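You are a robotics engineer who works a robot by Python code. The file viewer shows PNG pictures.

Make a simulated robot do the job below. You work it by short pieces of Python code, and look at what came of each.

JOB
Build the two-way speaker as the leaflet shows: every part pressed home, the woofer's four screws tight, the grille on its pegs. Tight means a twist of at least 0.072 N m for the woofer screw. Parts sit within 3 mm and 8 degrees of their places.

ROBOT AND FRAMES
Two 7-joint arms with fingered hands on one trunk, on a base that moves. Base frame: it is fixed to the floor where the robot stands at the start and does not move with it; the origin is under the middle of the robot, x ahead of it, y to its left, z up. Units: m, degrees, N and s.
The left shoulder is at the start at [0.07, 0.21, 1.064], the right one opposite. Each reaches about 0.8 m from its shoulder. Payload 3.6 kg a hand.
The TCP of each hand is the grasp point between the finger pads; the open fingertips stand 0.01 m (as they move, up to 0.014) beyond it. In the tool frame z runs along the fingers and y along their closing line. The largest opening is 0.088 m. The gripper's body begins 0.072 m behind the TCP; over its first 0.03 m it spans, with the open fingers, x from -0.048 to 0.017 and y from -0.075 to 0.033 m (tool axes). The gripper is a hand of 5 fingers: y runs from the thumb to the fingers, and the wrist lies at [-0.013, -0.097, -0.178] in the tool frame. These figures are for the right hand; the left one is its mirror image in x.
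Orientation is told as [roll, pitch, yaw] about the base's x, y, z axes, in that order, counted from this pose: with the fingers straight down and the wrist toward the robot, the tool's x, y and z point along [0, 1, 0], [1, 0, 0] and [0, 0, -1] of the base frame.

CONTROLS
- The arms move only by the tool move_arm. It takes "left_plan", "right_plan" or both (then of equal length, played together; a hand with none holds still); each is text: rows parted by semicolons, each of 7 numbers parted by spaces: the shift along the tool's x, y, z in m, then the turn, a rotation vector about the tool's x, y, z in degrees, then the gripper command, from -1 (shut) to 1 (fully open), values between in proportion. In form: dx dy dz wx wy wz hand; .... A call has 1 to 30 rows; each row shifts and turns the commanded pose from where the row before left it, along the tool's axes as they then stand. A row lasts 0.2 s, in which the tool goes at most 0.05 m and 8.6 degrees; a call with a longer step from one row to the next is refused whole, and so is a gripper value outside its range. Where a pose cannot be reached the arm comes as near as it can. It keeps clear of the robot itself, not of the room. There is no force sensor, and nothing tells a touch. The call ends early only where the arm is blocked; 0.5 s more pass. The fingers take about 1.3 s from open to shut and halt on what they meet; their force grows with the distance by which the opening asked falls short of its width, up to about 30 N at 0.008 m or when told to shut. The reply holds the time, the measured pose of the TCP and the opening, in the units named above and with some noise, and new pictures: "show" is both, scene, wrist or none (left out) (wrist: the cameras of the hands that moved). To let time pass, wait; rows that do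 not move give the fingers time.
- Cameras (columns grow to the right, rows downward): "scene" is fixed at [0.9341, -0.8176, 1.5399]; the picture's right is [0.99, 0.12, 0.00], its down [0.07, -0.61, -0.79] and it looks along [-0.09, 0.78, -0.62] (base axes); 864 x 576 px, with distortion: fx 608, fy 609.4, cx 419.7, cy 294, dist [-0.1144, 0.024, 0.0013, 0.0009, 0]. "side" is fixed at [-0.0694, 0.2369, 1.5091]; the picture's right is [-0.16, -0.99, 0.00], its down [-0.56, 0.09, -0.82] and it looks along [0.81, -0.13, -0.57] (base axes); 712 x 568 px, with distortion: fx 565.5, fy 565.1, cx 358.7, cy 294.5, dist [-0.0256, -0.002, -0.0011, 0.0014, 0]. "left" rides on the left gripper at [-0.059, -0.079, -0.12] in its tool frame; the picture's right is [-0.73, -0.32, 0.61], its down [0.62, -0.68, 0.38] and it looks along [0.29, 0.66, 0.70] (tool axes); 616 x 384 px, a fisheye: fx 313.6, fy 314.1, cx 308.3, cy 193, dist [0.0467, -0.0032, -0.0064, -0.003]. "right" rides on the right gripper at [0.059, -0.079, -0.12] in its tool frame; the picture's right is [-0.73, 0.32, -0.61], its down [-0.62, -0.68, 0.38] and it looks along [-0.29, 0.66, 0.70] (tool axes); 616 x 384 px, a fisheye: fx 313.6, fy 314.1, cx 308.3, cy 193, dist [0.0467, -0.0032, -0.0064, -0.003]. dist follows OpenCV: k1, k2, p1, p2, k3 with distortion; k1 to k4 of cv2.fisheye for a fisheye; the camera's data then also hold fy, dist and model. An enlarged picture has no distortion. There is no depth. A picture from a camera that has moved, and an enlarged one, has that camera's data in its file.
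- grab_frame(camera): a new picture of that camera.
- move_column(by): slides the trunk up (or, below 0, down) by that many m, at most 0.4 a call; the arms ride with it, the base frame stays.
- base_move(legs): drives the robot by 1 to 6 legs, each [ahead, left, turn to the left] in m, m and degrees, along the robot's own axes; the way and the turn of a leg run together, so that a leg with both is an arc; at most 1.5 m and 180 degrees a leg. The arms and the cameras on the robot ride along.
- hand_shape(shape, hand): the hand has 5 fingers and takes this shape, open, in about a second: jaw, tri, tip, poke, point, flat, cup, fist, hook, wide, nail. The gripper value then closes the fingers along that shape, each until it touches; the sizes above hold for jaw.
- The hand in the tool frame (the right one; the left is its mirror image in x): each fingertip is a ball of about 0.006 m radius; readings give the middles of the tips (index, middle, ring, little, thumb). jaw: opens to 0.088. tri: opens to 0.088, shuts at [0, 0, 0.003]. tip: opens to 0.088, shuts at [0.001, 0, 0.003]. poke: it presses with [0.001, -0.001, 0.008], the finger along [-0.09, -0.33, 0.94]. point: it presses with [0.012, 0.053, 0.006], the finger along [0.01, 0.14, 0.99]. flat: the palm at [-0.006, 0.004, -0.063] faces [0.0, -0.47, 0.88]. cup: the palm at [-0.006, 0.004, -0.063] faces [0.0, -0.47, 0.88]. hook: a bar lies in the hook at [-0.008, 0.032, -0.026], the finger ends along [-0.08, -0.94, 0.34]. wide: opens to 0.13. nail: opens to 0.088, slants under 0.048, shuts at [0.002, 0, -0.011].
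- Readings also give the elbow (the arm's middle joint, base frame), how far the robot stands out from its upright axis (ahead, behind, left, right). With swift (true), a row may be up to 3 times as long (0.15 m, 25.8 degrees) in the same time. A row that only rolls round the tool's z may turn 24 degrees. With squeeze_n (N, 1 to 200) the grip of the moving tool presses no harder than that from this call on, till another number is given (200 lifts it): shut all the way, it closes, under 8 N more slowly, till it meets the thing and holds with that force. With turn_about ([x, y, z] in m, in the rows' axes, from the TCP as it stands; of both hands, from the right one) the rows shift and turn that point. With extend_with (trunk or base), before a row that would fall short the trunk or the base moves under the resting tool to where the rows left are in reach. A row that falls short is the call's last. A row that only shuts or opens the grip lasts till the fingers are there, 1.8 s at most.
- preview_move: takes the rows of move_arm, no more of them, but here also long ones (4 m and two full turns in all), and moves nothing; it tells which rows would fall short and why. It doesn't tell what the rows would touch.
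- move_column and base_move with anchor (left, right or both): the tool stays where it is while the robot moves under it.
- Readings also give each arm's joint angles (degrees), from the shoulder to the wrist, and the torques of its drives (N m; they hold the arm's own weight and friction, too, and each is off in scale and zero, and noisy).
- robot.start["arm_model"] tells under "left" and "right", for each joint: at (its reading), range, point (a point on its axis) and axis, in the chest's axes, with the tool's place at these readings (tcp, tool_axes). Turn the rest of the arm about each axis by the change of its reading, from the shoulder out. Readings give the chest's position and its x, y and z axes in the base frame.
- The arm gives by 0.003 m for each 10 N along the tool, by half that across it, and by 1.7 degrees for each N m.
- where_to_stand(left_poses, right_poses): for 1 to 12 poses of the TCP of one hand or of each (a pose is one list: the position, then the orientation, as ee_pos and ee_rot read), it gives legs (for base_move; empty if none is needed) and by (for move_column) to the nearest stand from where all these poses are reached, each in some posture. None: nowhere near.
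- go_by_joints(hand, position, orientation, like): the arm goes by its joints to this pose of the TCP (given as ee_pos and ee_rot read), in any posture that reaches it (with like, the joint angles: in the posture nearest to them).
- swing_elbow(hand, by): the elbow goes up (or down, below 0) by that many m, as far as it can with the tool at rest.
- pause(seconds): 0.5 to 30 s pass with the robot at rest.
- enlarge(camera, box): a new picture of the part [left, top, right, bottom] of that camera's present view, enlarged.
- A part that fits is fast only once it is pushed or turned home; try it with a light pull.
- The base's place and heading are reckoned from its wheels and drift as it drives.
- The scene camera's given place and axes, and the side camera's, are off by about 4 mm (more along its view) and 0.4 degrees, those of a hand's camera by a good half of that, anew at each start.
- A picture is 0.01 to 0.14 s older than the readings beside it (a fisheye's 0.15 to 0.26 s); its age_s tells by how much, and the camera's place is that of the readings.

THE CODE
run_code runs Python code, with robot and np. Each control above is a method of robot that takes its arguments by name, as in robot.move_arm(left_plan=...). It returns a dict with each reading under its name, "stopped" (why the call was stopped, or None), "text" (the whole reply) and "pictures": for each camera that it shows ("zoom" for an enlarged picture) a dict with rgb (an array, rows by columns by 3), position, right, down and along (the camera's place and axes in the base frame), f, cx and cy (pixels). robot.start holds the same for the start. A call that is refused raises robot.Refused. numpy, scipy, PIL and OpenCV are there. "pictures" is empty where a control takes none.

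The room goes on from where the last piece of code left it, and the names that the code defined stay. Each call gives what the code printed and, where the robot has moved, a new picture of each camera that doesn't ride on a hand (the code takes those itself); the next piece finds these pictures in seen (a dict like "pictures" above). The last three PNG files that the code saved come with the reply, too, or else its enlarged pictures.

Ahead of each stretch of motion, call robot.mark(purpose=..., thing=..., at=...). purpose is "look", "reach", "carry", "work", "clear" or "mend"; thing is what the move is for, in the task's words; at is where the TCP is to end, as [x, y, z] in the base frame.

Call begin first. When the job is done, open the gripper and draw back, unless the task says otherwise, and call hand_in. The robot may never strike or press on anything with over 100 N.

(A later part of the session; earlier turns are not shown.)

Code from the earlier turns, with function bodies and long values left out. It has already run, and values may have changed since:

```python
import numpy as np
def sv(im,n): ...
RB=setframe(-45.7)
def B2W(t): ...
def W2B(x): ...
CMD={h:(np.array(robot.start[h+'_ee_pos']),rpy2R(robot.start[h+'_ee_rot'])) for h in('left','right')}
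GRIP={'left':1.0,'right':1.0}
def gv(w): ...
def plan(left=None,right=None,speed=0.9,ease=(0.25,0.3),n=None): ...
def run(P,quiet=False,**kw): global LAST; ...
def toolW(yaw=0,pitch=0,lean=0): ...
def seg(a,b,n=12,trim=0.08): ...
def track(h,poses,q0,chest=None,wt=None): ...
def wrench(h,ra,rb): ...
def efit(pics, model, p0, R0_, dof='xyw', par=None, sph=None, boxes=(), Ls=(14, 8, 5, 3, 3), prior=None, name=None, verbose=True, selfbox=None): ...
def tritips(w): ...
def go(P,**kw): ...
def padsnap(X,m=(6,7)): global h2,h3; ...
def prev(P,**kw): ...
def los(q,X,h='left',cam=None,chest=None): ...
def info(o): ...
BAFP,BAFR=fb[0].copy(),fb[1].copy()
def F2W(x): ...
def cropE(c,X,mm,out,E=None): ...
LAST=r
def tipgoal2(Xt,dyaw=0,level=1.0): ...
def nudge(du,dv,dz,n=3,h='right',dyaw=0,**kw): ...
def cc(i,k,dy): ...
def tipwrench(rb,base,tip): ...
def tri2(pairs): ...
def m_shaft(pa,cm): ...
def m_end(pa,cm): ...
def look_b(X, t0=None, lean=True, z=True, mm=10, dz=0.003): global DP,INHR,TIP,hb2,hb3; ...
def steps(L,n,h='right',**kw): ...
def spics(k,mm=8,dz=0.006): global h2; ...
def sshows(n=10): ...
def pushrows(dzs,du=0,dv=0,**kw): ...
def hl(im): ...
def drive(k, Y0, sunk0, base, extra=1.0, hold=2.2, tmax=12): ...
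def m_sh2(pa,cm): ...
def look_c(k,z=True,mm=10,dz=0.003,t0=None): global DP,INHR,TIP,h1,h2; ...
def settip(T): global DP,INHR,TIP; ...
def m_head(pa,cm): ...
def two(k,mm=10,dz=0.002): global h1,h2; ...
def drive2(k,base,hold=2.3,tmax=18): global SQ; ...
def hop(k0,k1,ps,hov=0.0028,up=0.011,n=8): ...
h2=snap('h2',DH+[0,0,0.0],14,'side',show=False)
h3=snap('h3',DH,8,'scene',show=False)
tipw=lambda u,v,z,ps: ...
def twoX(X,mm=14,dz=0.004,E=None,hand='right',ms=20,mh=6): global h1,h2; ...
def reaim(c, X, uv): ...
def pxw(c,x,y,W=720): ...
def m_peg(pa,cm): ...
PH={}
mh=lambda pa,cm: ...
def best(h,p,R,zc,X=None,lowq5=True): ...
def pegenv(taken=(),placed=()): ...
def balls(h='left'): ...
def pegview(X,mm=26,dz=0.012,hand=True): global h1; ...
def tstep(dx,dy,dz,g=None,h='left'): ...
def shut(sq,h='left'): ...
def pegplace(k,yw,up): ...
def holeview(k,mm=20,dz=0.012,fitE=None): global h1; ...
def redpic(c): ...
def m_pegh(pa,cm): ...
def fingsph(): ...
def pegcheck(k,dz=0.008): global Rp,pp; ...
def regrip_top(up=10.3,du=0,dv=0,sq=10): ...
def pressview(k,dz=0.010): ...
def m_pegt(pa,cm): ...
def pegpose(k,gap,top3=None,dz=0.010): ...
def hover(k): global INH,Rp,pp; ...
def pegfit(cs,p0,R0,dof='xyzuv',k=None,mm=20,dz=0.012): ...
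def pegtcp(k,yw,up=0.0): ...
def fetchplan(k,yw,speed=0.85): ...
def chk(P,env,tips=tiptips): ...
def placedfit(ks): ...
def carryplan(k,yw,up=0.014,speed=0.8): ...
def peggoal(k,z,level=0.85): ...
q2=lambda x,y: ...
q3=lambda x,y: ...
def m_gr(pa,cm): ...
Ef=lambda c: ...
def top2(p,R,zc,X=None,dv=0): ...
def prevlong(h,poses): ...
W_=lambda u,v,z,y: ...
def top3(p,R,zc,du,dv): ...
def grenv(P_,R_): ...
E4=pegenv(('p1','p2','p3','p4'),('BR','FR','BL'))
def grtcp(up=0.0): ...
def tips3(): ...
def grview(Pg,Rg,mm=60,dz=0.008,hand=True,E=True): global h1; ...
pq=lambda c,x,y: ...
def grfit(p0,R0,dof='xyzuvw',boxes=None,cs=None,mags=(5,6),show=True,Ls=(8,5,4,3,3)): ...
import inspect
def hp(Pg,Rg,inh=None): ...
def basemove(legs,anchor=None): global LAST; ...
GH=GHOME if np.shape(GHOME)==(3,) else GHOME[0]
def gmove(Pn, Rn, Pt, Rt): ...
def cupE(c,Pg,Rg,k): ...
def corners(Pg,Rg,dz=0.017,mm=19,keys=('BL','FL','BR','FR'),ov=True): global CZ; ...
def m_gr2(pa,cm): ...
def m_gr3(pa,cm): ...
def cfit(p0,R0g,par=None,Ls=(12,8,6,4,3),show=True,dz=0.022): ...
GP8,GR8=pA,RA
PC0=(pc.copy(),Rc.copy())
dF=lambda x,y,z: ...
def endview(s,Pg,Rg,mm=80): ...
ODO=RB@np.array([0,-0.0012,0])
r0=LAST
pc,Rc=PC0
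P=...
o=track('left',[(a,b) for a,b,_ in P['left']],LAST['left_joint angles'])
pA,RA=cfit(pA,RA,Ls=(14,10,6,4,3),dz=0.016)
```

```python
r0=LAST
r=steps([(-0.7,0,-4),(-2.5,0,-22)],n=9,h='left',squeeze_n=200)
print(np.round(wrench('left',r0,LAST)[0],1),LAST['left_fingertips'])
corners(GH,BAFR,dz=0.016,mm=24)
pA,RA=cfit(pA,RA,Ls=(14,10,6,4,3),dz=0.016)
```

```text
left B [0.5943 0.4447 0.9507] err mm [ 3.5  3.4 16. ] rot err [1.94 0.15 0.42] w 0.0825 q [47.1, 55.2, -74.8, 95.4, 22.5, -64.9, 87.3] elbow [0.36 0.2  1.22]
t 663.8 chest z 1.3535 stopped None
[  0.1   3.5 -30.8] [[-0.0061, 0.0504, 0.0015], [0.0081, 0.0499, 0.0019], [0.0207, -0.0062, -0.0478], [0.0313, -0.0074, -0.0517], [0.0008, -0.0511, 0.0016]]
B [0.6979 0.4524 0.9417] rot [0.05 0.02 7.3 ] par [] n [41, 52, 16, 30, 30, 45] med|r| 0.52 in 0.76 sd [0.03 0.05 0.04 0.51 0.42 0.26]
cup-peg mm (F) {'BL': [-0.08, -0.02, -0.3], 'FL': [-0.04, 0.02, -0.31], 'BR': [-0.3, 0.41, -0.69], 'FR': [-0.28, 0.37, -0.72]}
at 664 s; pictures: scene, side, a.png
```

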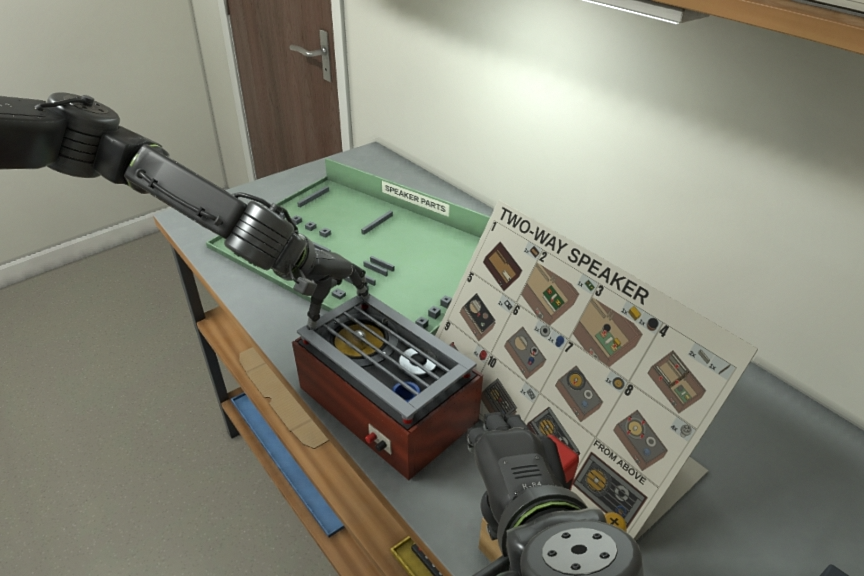

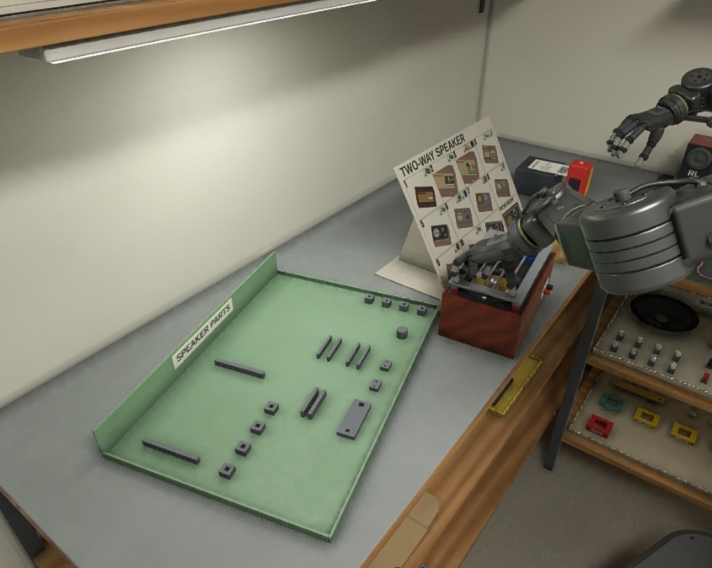

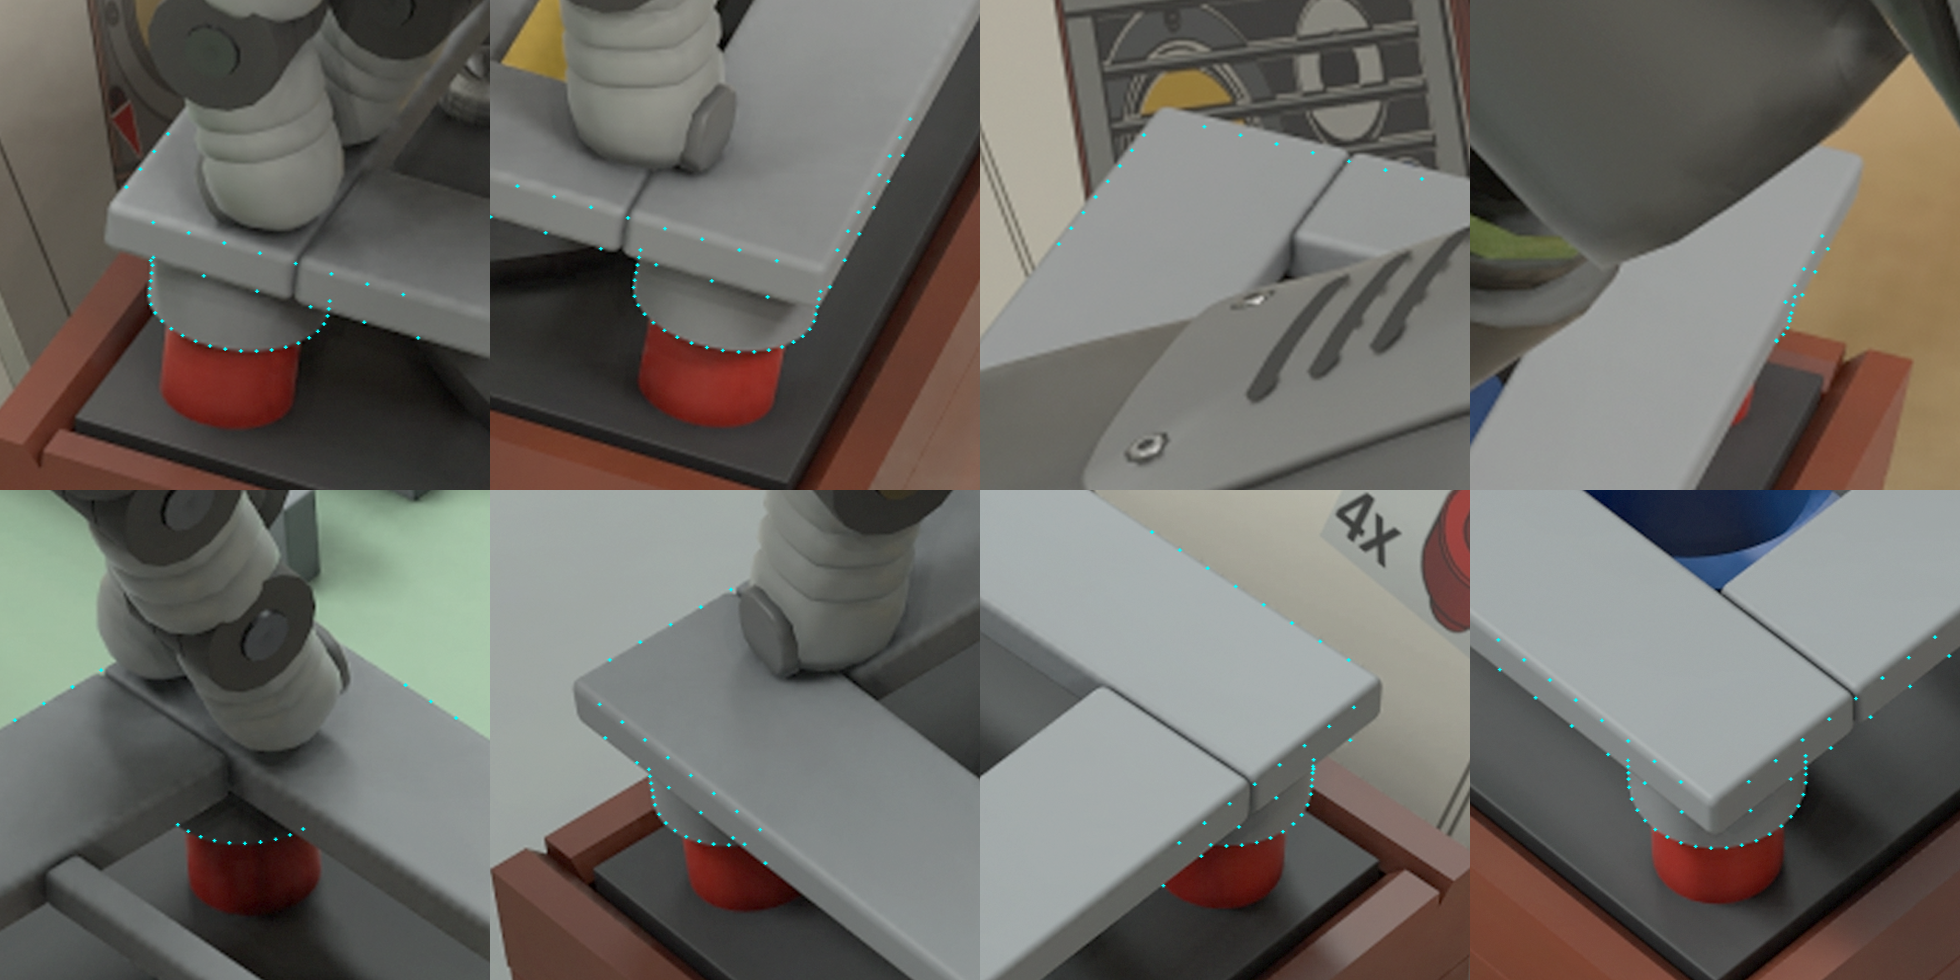

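```python
GP9,GR9=pA,RA
pc,Rc=PC0;g0=gv(0.068)
robot.mark(purpose='reach',thing='grille',at=[float(x) for x in GH])
P=plan(left=[(pc+dF(-106,4,10),Rc,1.0),(pc+dF(-99,3.5,21),Rc,1.0),(pc+dF(-50,1.5,26),Rc,0.78),(pc+dF(-6,-0.5,21),Rc,g0),(pc+dF(0,-0.7,12),Rc,g0)],n=10)
print(prev(P),[(np.round(BAFR.T@(p-pc)*1000).tolist(),round(float(g),2)) for p,R,g in P['left']])
r=go(P,squeeze_n=8)
print(LAST['left_fingertips'])
endview(0,GP9,GR9,mm=65)
```

```text
every row is in reach [([-108.0, 4.0, -3.0], 1.0), ([-106.0, 4.0, 11.0], 1.0), ([-95.0, 3.0, 22.0], 0.97), ([-78.0, 3.0, 25.0], 0.9), ([-61.0, 2.0, 26.0], 0.83), ([-44.0, 1.0, 26.0], 0.75), ([-27.0, 0.0, 25.0], 0.67), ([-11.0, -0.0, 22.0], 0.58), ([-2.0, -1.0, 16.0], 0.55), ([0.0, -1.0, 12.0], 0.55)]
left B [0.6999 0.4536 0.9544] err mm [ 1.4  3.6 -0.4] rot err [0.27 0.05 0.35] w 0.0722 q [52.3, 38.7, -74.8, 86.1, 23.4, -73.5, 86.1] elbow [0.44 0.23 1.2 ]
t 666.5 chest z 1.3543 stopped None
[[-0.0076, 0.0398, 0.0049], [0.007, 0.0402, 0.0033], [0.0209, -0.0058, -0.0451], [0.0299, -0.0072, -0.0514], [-0.0006, -0.0409, 0.0032]]
tips in grille [[2.5, -41.1, 9.2], [9.7, 39.6, 7.9], [-4.9, 40.0, 9.6]]
at 666 s; pictures: scene, side, fit.png
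```

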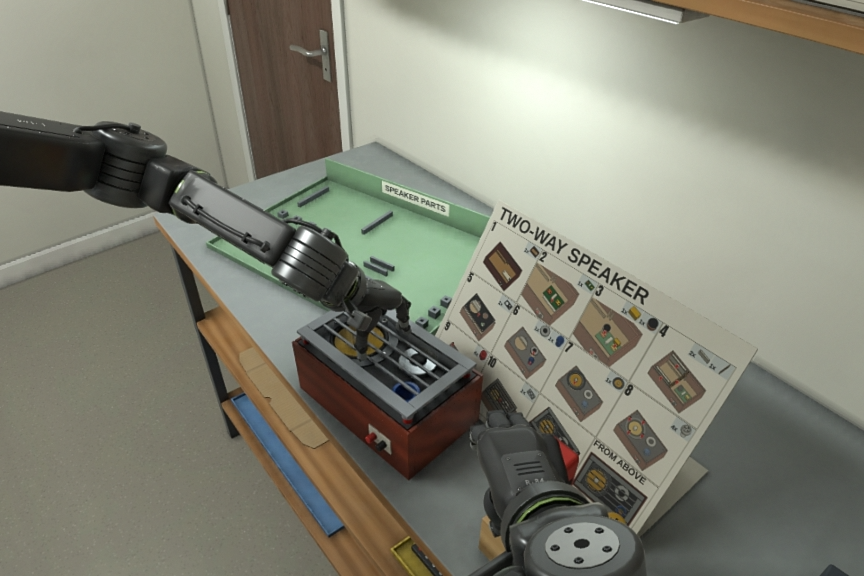

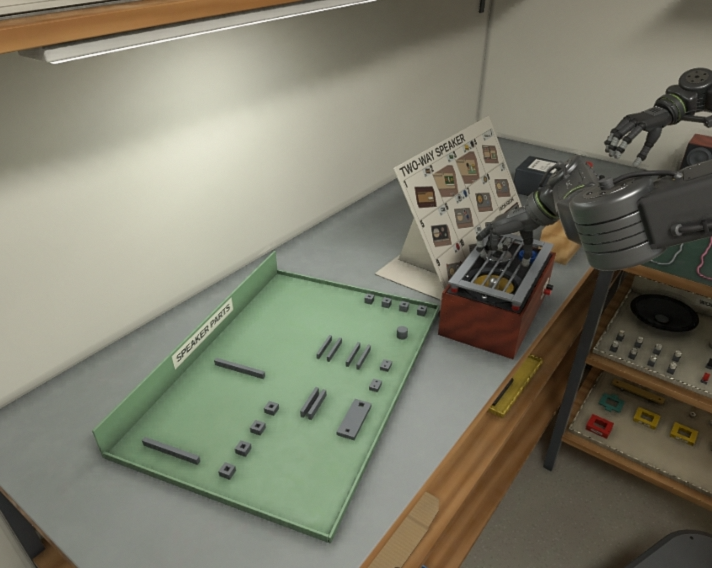

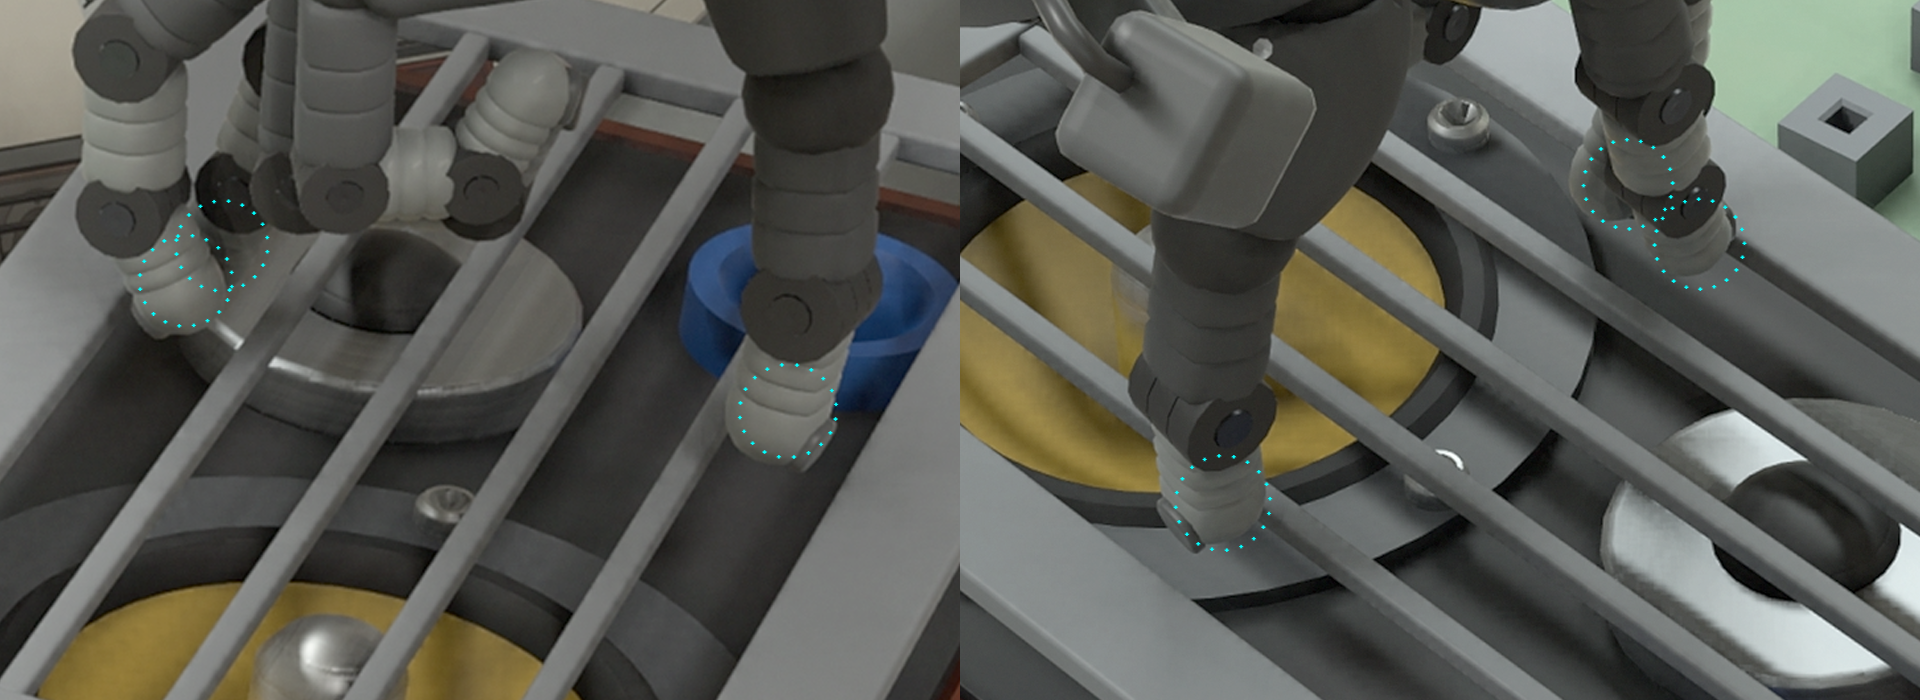

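```python
r=steps([(0,0,-12.5)],n=4,h='left')
shut(8,'left');print(LAST['left_fingertips'])
corners(GH,BAFR,dz=0.016,mm=24)
pA,RA=cfit(GP9,GR9,Ls=(14,10,6,4,3),dz=0.016,show=False)
robot.mark(purpose='work',thing='grille',at=[float(x) for x in CMD['left'][0]+[0,0,0.003]])
r0=LAST
r=nudge(0,0,3.0,n=3,h='left')
print('pull',np.round(wrench('left',r0,LAST)[0],1),LAST['left_fingertips'])
corners(GH,BAFR,dz=0.016,mm=24)
pB,RB_=cfit(pA,RA,Ls=(18,14,10,6,4,3),dz=0.016)
```

```text
left B [0.6982 0.4552 0.9417] err mm [-0.4  5.2 -0.5] rot err [0.57 0.05 0.27] w 0.0692 q [51.3, 37.8, -75.1, 83.9, 22.1, -71.6, 86.4] elbow [0.45 0.23 1.2 ]
t 668.7 chest z 1.3528 stopped None
left B [0.6983 0.4552 0.9408] err mm [-0.2  5.2 -1.4] rot err [0.17 0.12 0.46] w 0.0592 q [51.3, 37.8, -75.0, 83.9, 22.3, -71.8, 86.4] elbow [0.45 0.23 1.2 ]
t 670.3 chest z 1.3534 stopped None
[[-0.007, 0.0344, 0.0028], [0.0066, 0.0334, 0.0035], [0.021, -0.0062, -0.0511], [0.0302, -0.0063, -0.057], [0.0, -0.0374, 0.003]]
B [0.6979 0.4524 0.9418] rot [0.07 0.03 7.29] par [] n [45, 52, 21, 33, 32, 45] med|r| 0.56 in 0.70 sd [0.03 0.04 0.04 0.52 0.33 0.27]
cup-peg mm (F) {'BL': [-0.04, -0.0, -0.2], 'FL': [-0.01, 0.04, -0.24], 'BR': [-0.26, 0.4, -0.65], 'FR': [-0.25, 0.36, -0.72]}
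left B [0.6977 0.4551 0.9417] err mm [-0.8  5.2 -3.6] rot err [0.26 0.1  0.34] w 0.0594 q [51.3, 38.0, -74.9, 84.5, 22.3, -72.1, 86.4] elbow [0.45 0.23 1.2 ]
t 671.1 chest z 1.3538 stopped None
pull [-1.6 -1.2  2.5] [[-0.0084, 0.0348, 0.0037], [0.0066, 0.0334, 0.0035], [0.0205, -0.0043, -0.055], [0.0305, -0.0054, -0.059], [0.0, -0.0374, 0.003]]
B [0.6979 0.4524 0.9418] rot [0.07 0.04 7.29] par [] n [45, 52, 21, 33, 32, 45] med|r| 0.55 in 0.71 sd [0.03 0.04 0.04 0.51 0.33 0.26]
cup-peg mm (F) {'BL': [-0.05, 0.01, -0.19], 'FL': [-0.02, 0.05, -0.24], 'BR': [-0.27, 0.42, -0.68], 'FR': [-0.26, 0.38, -0.75]}
at 671 s; pictures: scene, side, a.png
```

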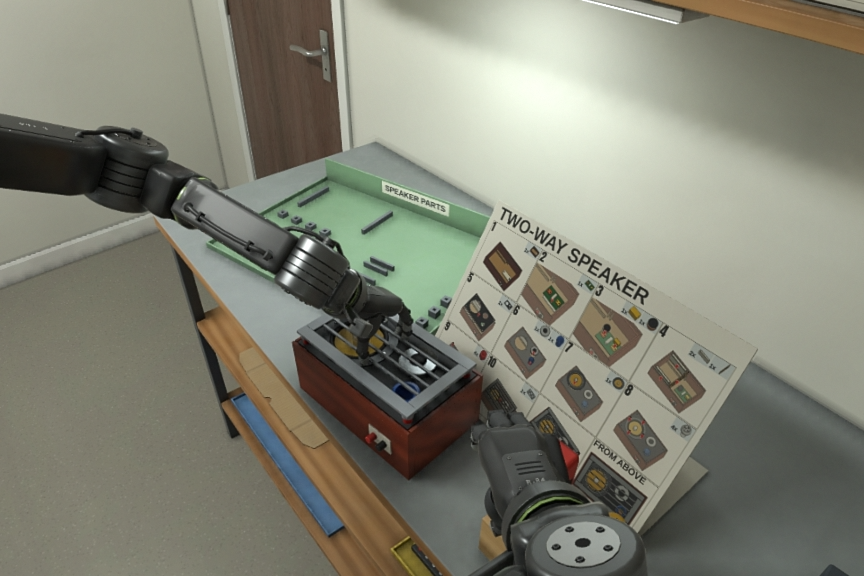

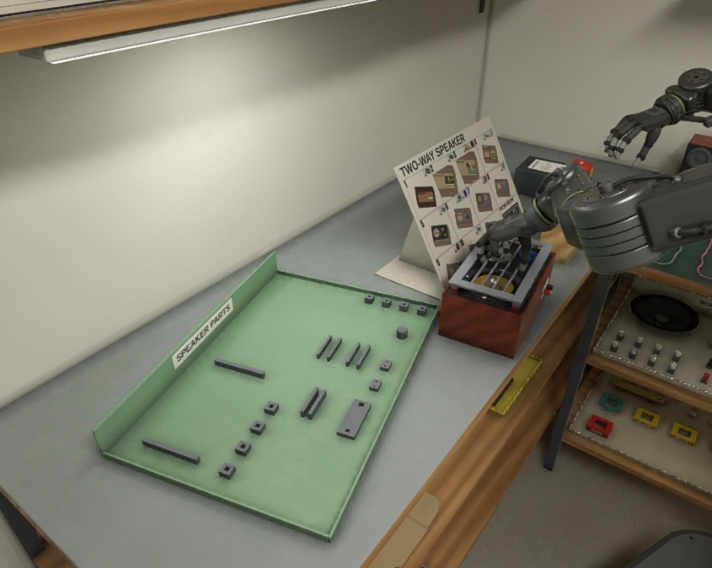

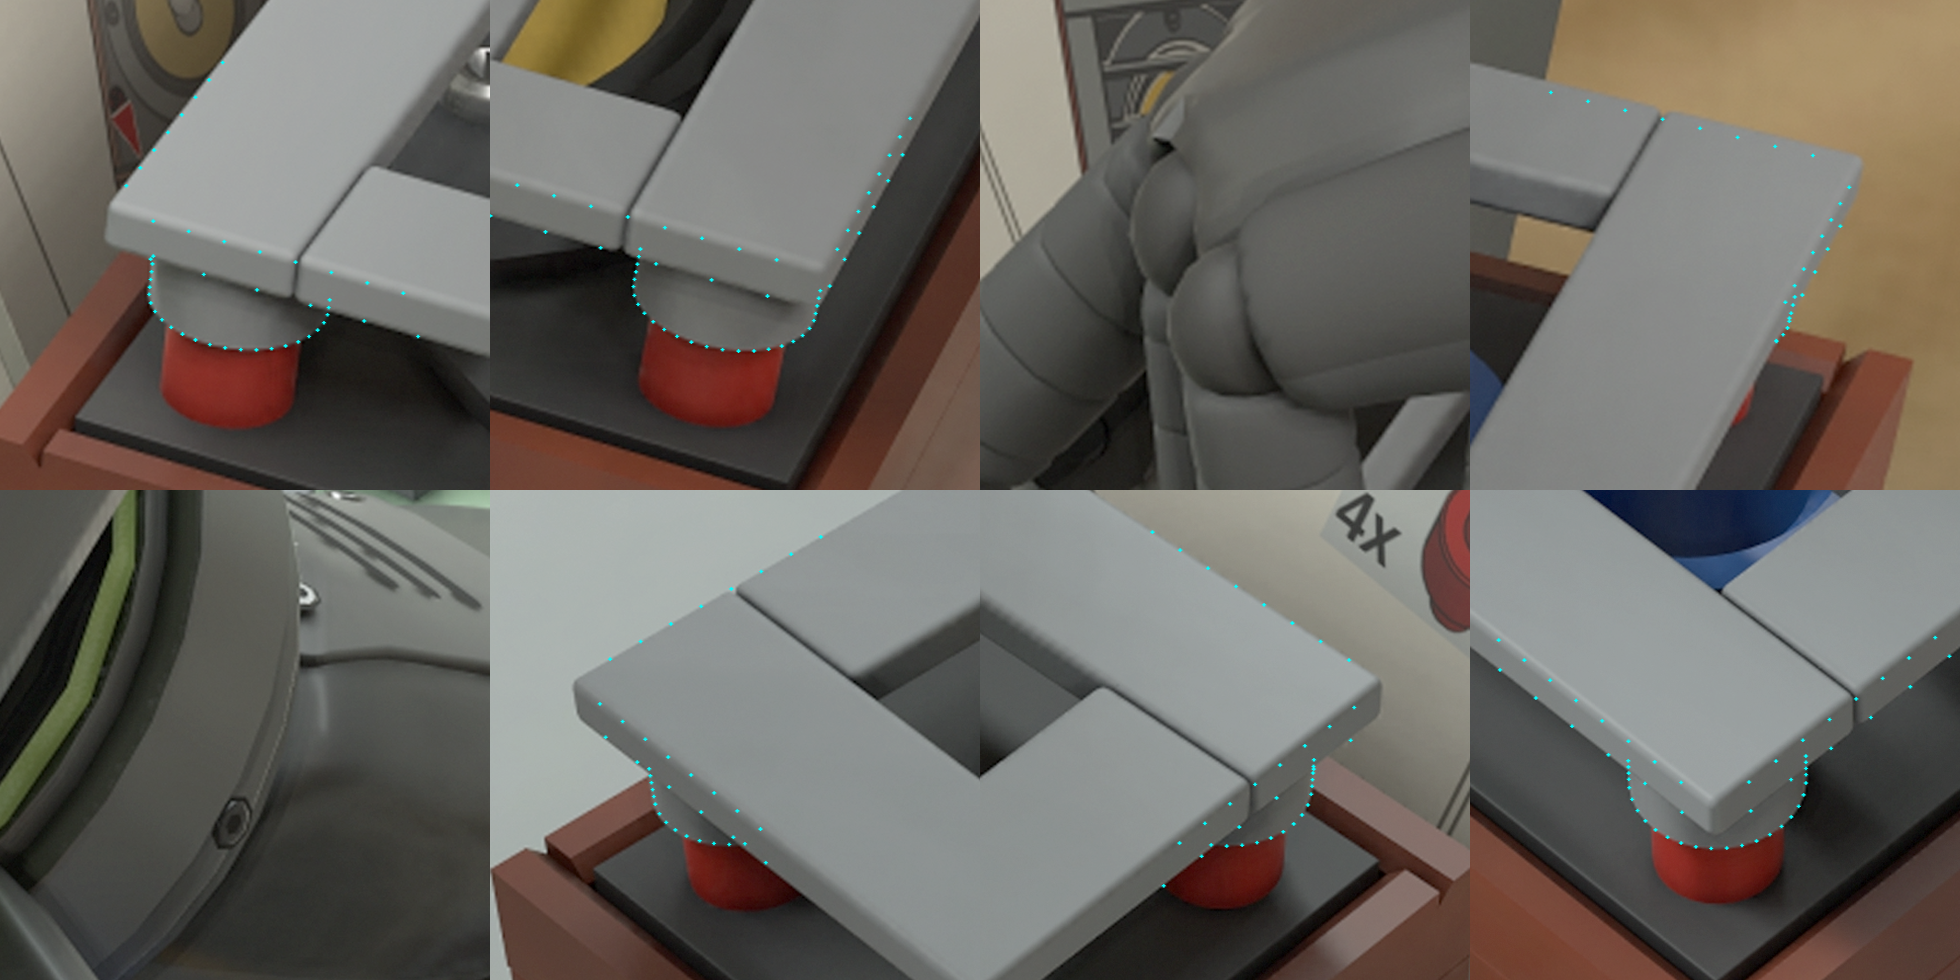

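```python
r=nudge(0,0,2.0,n=2,h='left')
print('pull',np.round(wrench('left',r0,LAST)[0],1),LAST['left_fingertips'])
corners(GH,BAFR,dz=0.016,mm=24)
pB,RB_=cfit(pA,RA,Ls=(18,14,10,6,4,3),dz=0.016)
```

```text
left B [0.6983 0.4544 0.9428] err mm [-0.2  4.5 -4.5] rot err [0.2  0.08 0.43] w 0.0597 q [51.4, 37.9, -74.9, 84.6, 22.4, -72.3, 86.4] elbow [0.45 0.23 1.2 ]
t 671.7 chest z 1.3546 stopped None
pull [-1.9 -2.7  6.7] [[-0.0084, 0.0348, 0.0037], [0.0066, 0.0334, 0.0035], [0.0205, -0.0043, -0.055], [0.0315, -0.004, -0.0593], [0.0, -0.0374, 0.003]]
B [0.6979 0.4524 0.9418] rot [0.07 0.04 7.3 ] par [] n [45, 53, 21, 33, 27, 45] med|r| 0.56 in 0.71 sd [0.03 0.04 0.04 0.51 0.33 0.27]
cup-peg mm (F) {'BL': [-0.04, -0.01, -0.18], 'FL': [-0.0, 0.03, -0.23], 'BR': [-0.26, 0.41, -0.66], 'FR': [-0.24, 0.37, -0.73]}
at 672 s; pictures: scene, side, a.png
```

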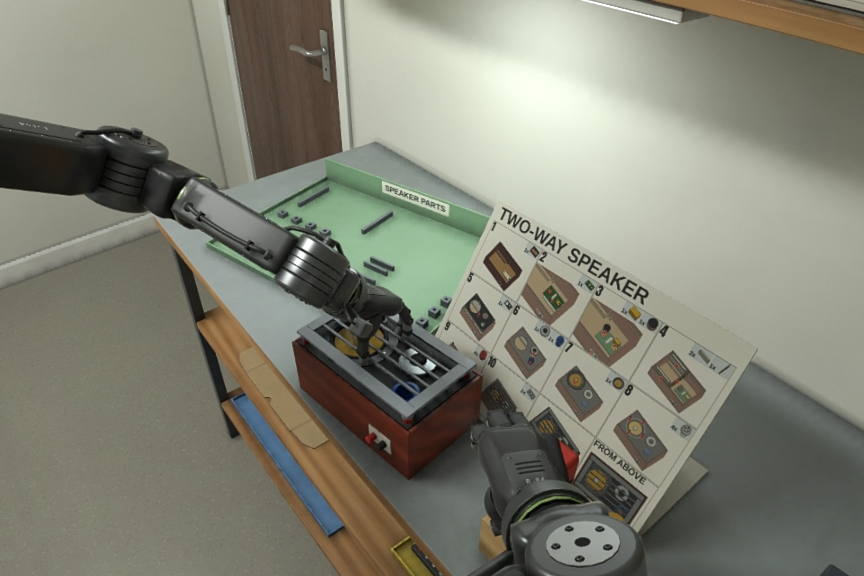

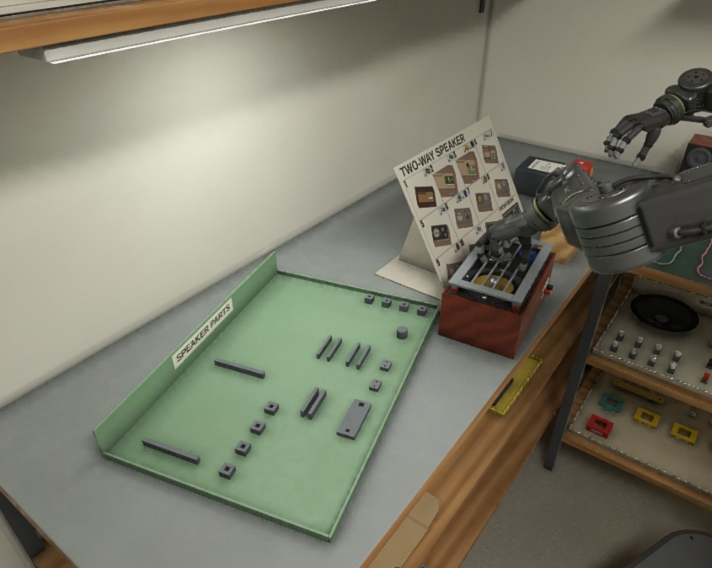

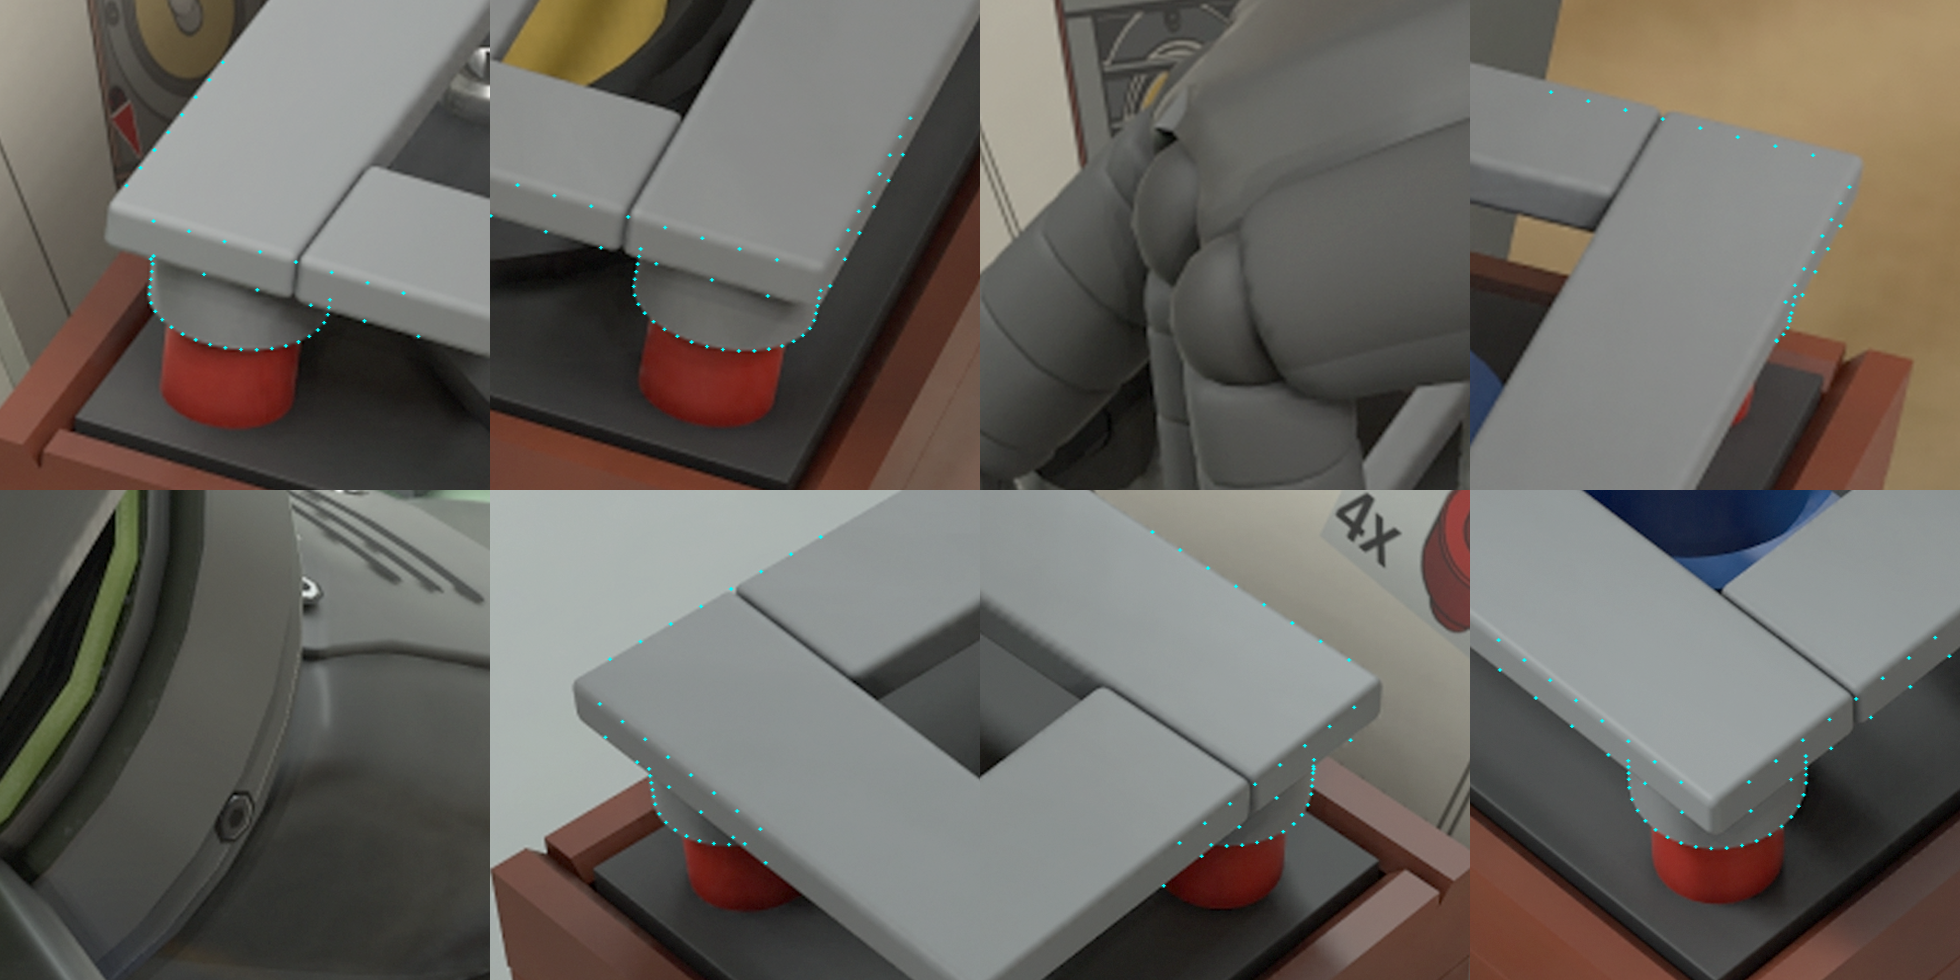

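```python
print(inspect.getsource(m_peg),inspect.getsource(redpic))
def m_col(pa,cm):
    az=np.arctan2(cm[1],cm[0]);th=az+np.radians(np.linspace(-80,80,24));r_=0.006
    E=[np.c_[r_*np.cos(th),r_*np.sin(th),0*th,-np.sin(th),np.cos(th),0*th]]
    for s in(-1,1):
        q=r_*np.array([np.cos(az+s*np.pi/2),np.sin(az+s*np.pi/2),0]);E.append(seg(q+[0,0,0.0005],q+[0,0,0.003],5))
    return np.vstack(E)
ims=[]
for k,i in[('BL',0),('FL',0),('FL',1),('BR',1),('FR',1)]:
    c=CZ[k][i];rs=redpic(c);Rk=np.array(np.c_[c['right']*[1,1,0]/np.linalg.norm(c['right'][:2]),np.cross([0,0,1],c['right']*[1,1,0]/np.linalg.norm(c['right'][:2])),[0,0,1]])
    f_=efit([rs],m_col,PH[k],RB,'z',Ls=(8,5,3,3),verbose=False);p=f_[0]
    print(k,i,np.round((p-PH[k])[2]*1000,2))
    ims.append(cropE(c,PH[k]+[0,0,0.002],11,390,None))
sv(np.hstack(ims),'b.png')
```

```text
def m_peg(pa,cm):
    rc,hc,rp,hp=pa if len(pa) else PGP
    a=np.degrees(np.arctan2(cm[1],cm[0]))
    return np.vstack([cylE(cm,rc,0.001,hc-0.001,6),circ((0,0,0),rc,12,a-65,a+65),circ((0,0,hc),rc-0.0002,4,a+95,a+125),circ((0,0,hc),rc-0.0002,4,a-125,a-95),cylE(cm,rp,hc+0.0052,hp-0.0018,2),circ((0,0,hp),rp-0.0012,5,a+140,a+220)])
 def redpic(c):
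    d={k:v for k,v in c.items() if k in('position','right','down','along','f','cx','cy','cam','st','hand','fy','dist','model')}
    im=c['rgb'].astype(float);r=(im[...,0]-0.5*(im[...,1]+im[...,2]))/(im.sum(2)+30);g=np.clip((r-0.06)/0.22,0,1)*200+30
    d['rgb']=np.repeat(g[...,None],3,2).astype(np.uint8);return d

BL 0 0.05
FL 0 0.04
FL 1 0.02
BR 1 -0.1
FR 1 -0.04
at 672 s; pictures: b.png
```

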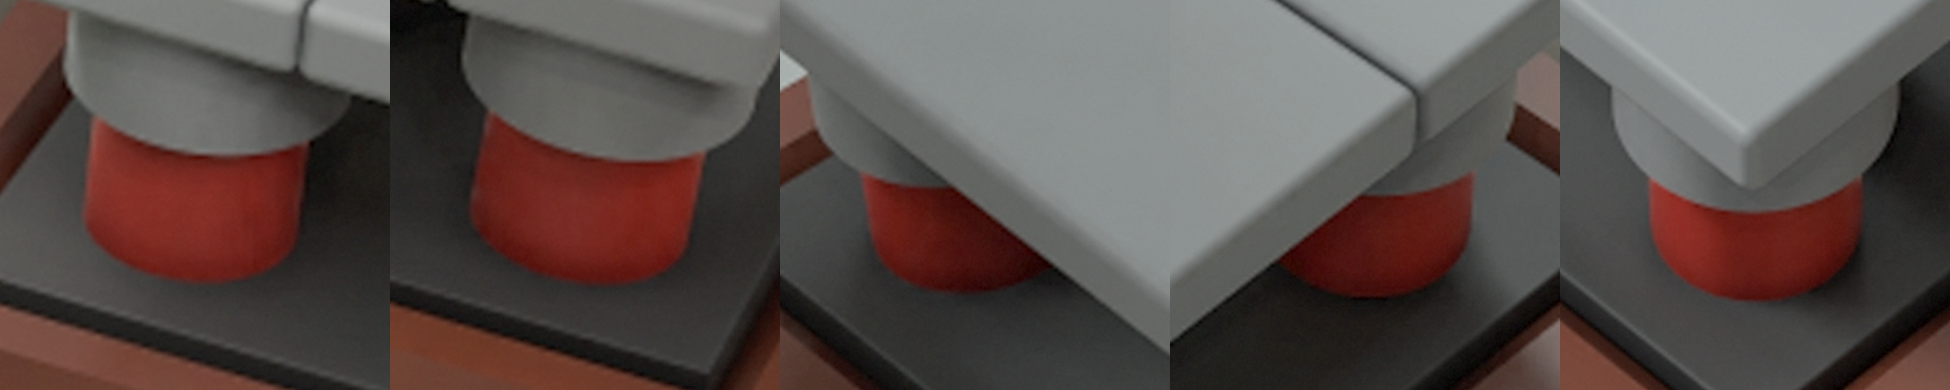

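```python
pc,Rc=CMD['left'];g0=gv(0.068)
pL=B2W([0.52,0.36,1.09])
robot.mark(purpose='clear',thing='grille',at=[float(x) for x in pL])
GRIP['left']=g0
run({'left':[(pc,Rc,g0)]});print(LAST['left_fingertips'])
print('tips in grille',np.round((np.array(tips3())+ODO-pB)@RB_*1000,1).tolist())
pr,Rr=CMD['right']
for d in[(-0.05,-0.06,0.03),(-0.08,-0.08,0.03),(-0.08,-0.05,0.04),(-0.1,-0.1,0.02)]:
    o=track('right',[(pr+RB@np.array(d)*t,Rr) for t in(0.3,0.6,1)],LAST['right_joint angles']);print(d,info(o),np.round(W2B(o[-1][1]),2))
o=track('left',[(pc+[0,0,0.02],Rc),(pc+RB@np.array([-0.03,-0.02,0.08]),Rc),(pL,toolW(7,15))],LAST['left_joint angles']);print(info(o),np.round(W2B(o[-1][1]),2),[los(o[-1][0],PH[k]) for k in PH])
```

```text
left B [0.698  0.4541 0.9465] err mm [-0.6  4.1 -0.7] rot err [0.21 0.04 0.36] w 0.0682 q [51.6, 38.1, -74.7, 85.0, 22.7, -72.6, 86.2] elbow [0.45 0.23 1.2 ]
t 673.2 chest z 1.3546 stopped None
[[-0.007, 0.0404, 0.003], [0.0071, 0.0397, 0.0042], [0.0211, -0.0062, -0.0498], [0.0302, -0.0074, -0.0535], [0.0002, -0.0408, 0.0025]]
tips in grille [[-0.2, -40.3, 2.1], [7.2, 40.9, 1.9], [-6.9, 40.2, 0.8]]
(-0.05, -0.06, 0.03) n3 [61, 45, -71, 87, 125, -49, -67] err0.2 q6[-58,-49] dq11 q4max87 [ 1.17 -0.08  1.25]
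(-0.08, -0.08, 0.03) n3 [61, 47, -73, 96, 121, -43, -62] err0.0 q6[-56,-43] dq14 q4max96 [ 1.17 -0.09  1.25]
(-0.08, -0.05, 0.04) n3 [64, 42, -73, 89, 122, -46, -62] err0.2 q6[-57,-46] dq11 q4max89 [ 1.16 -0.06  1.25]
(-0.1, -0.1, 0.02) n3 [60, 49, -75, 102, 118, -39, -59] err0.0 q6[-54,-39] dq15 q4max102 [ 1.18 -0.1   1.25]
n3 [56, 85, -83, 137, 14, -76, 100] err0.1 q6[-81,-75] dq35 q4max137 [0.26 0.14 1.33] [147, 108, 86, 38]
at 673 s; pictures: scene, side
```

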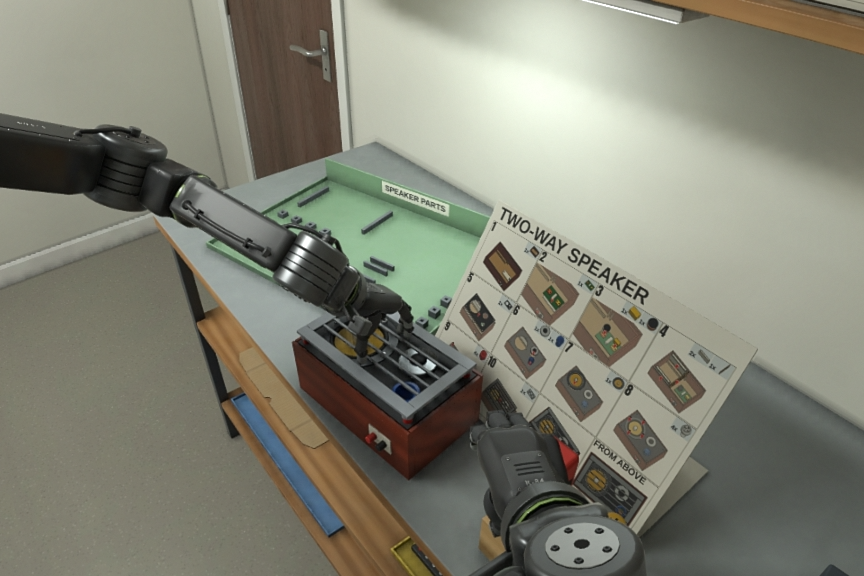

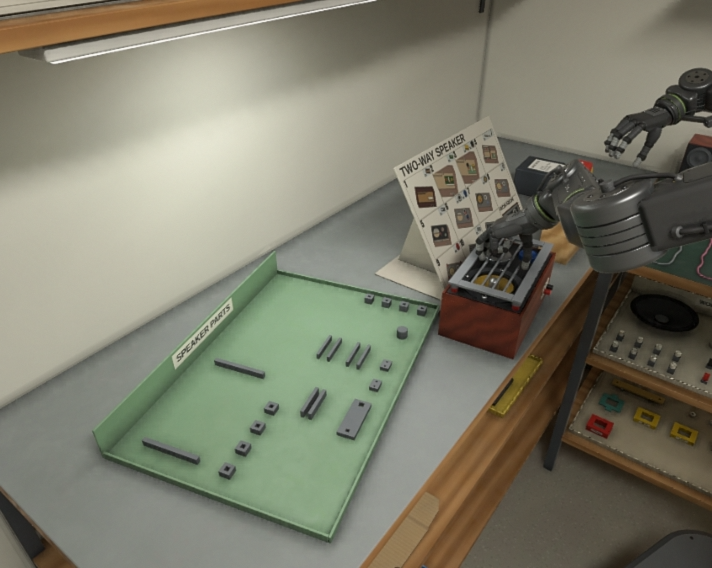

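```python
pc,Rc=CMD['left'];pL=B2W([0.50,0.40,1.08])
robot.mark(purpose='clear',thing='grille',at=[float(x) for x in pL])
P=plan(left=[(pc+[0,0,0.012],Rc,g0),(pc+RB@np.array([-0.004,0,0.035]),toolW(7,2),g0),(pc+RB@np.array([-0.06,-0.015,0.09]),toolW(7,15),1.0),(pL,toolW(7,32),1.0)],speed=0.7)
env=dict(E4);env.update(grenv(pB,RB_))
print(len(P['left']),chk(P,env,tritips),[(np.round(BAFR.T@(p-pc)*1000).tolist(),round(float(g),2)) for p,R,g in P['left'][:5]])
r=go(P,squeeze_n=200)
padsnap(GH-[0,0,0.03],(3.6,3.2))
sv(np.hstack([cropE(c,GH-[0,0,0.035],165,960)[60:900] for c in(h2,h3)]),'b.png')
corners(GH,BAFR,dz=0.016,mm=24)
pC,RC=cfit(pB,RB_,Ls=(14,10,6,4,3),dz=0.016,show=False)
```

```text
n10 [61, 83, -99, 130, -12, -76, 112] err0.2 q6[-81,-74] dq11 q4max130 [0.26 0.14 1.32] every row is in reach ((2.5, 'index', 'bar30'), 0)
10 (2.5, 'every row is in reach') [([0.0, 0.0, 10.0], 0.55), ([-5.0, 1.0, 37.0], 0.56), ([-24.0, -2.0, 63.0], 0.75), ([-50.0, -6.0, 83.0], 0.92), ([-79.0, -10.0, 99.0], 1.0)]
left B [0.4997 0.4025 1.0806] err mm [-0.3  2.5  0.6] rot err [-0.07 -0.09  0.39] w 0.0881 q [83.7, 81.1, -123.1, 129.8, -11.1, -77.6, 116.1] elbow [0.27 0.15 1.33]
t 675.8 chest z 1.3549 stopped None
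B [0.6979 0.4524 0.9417] rot [0.06 0.06 7.3 ] par [] n [45, 53, 20, 33, 32, 45] med|r| 0.51 in 0.70 sd [0.03 0.04 0.03 0.48 0.37 0.26]
cup-peg mm (F) {'BL': [-0.07, -0.02, -0.2], 'FL': [-0.02, 0.02, -0.22], 'BR': [-0.29, 0.42, -0.75], 'FR': [-0.26, 0.38, -0.79]}
at 676 s; pictures: scene, side, b.png, a.png
```

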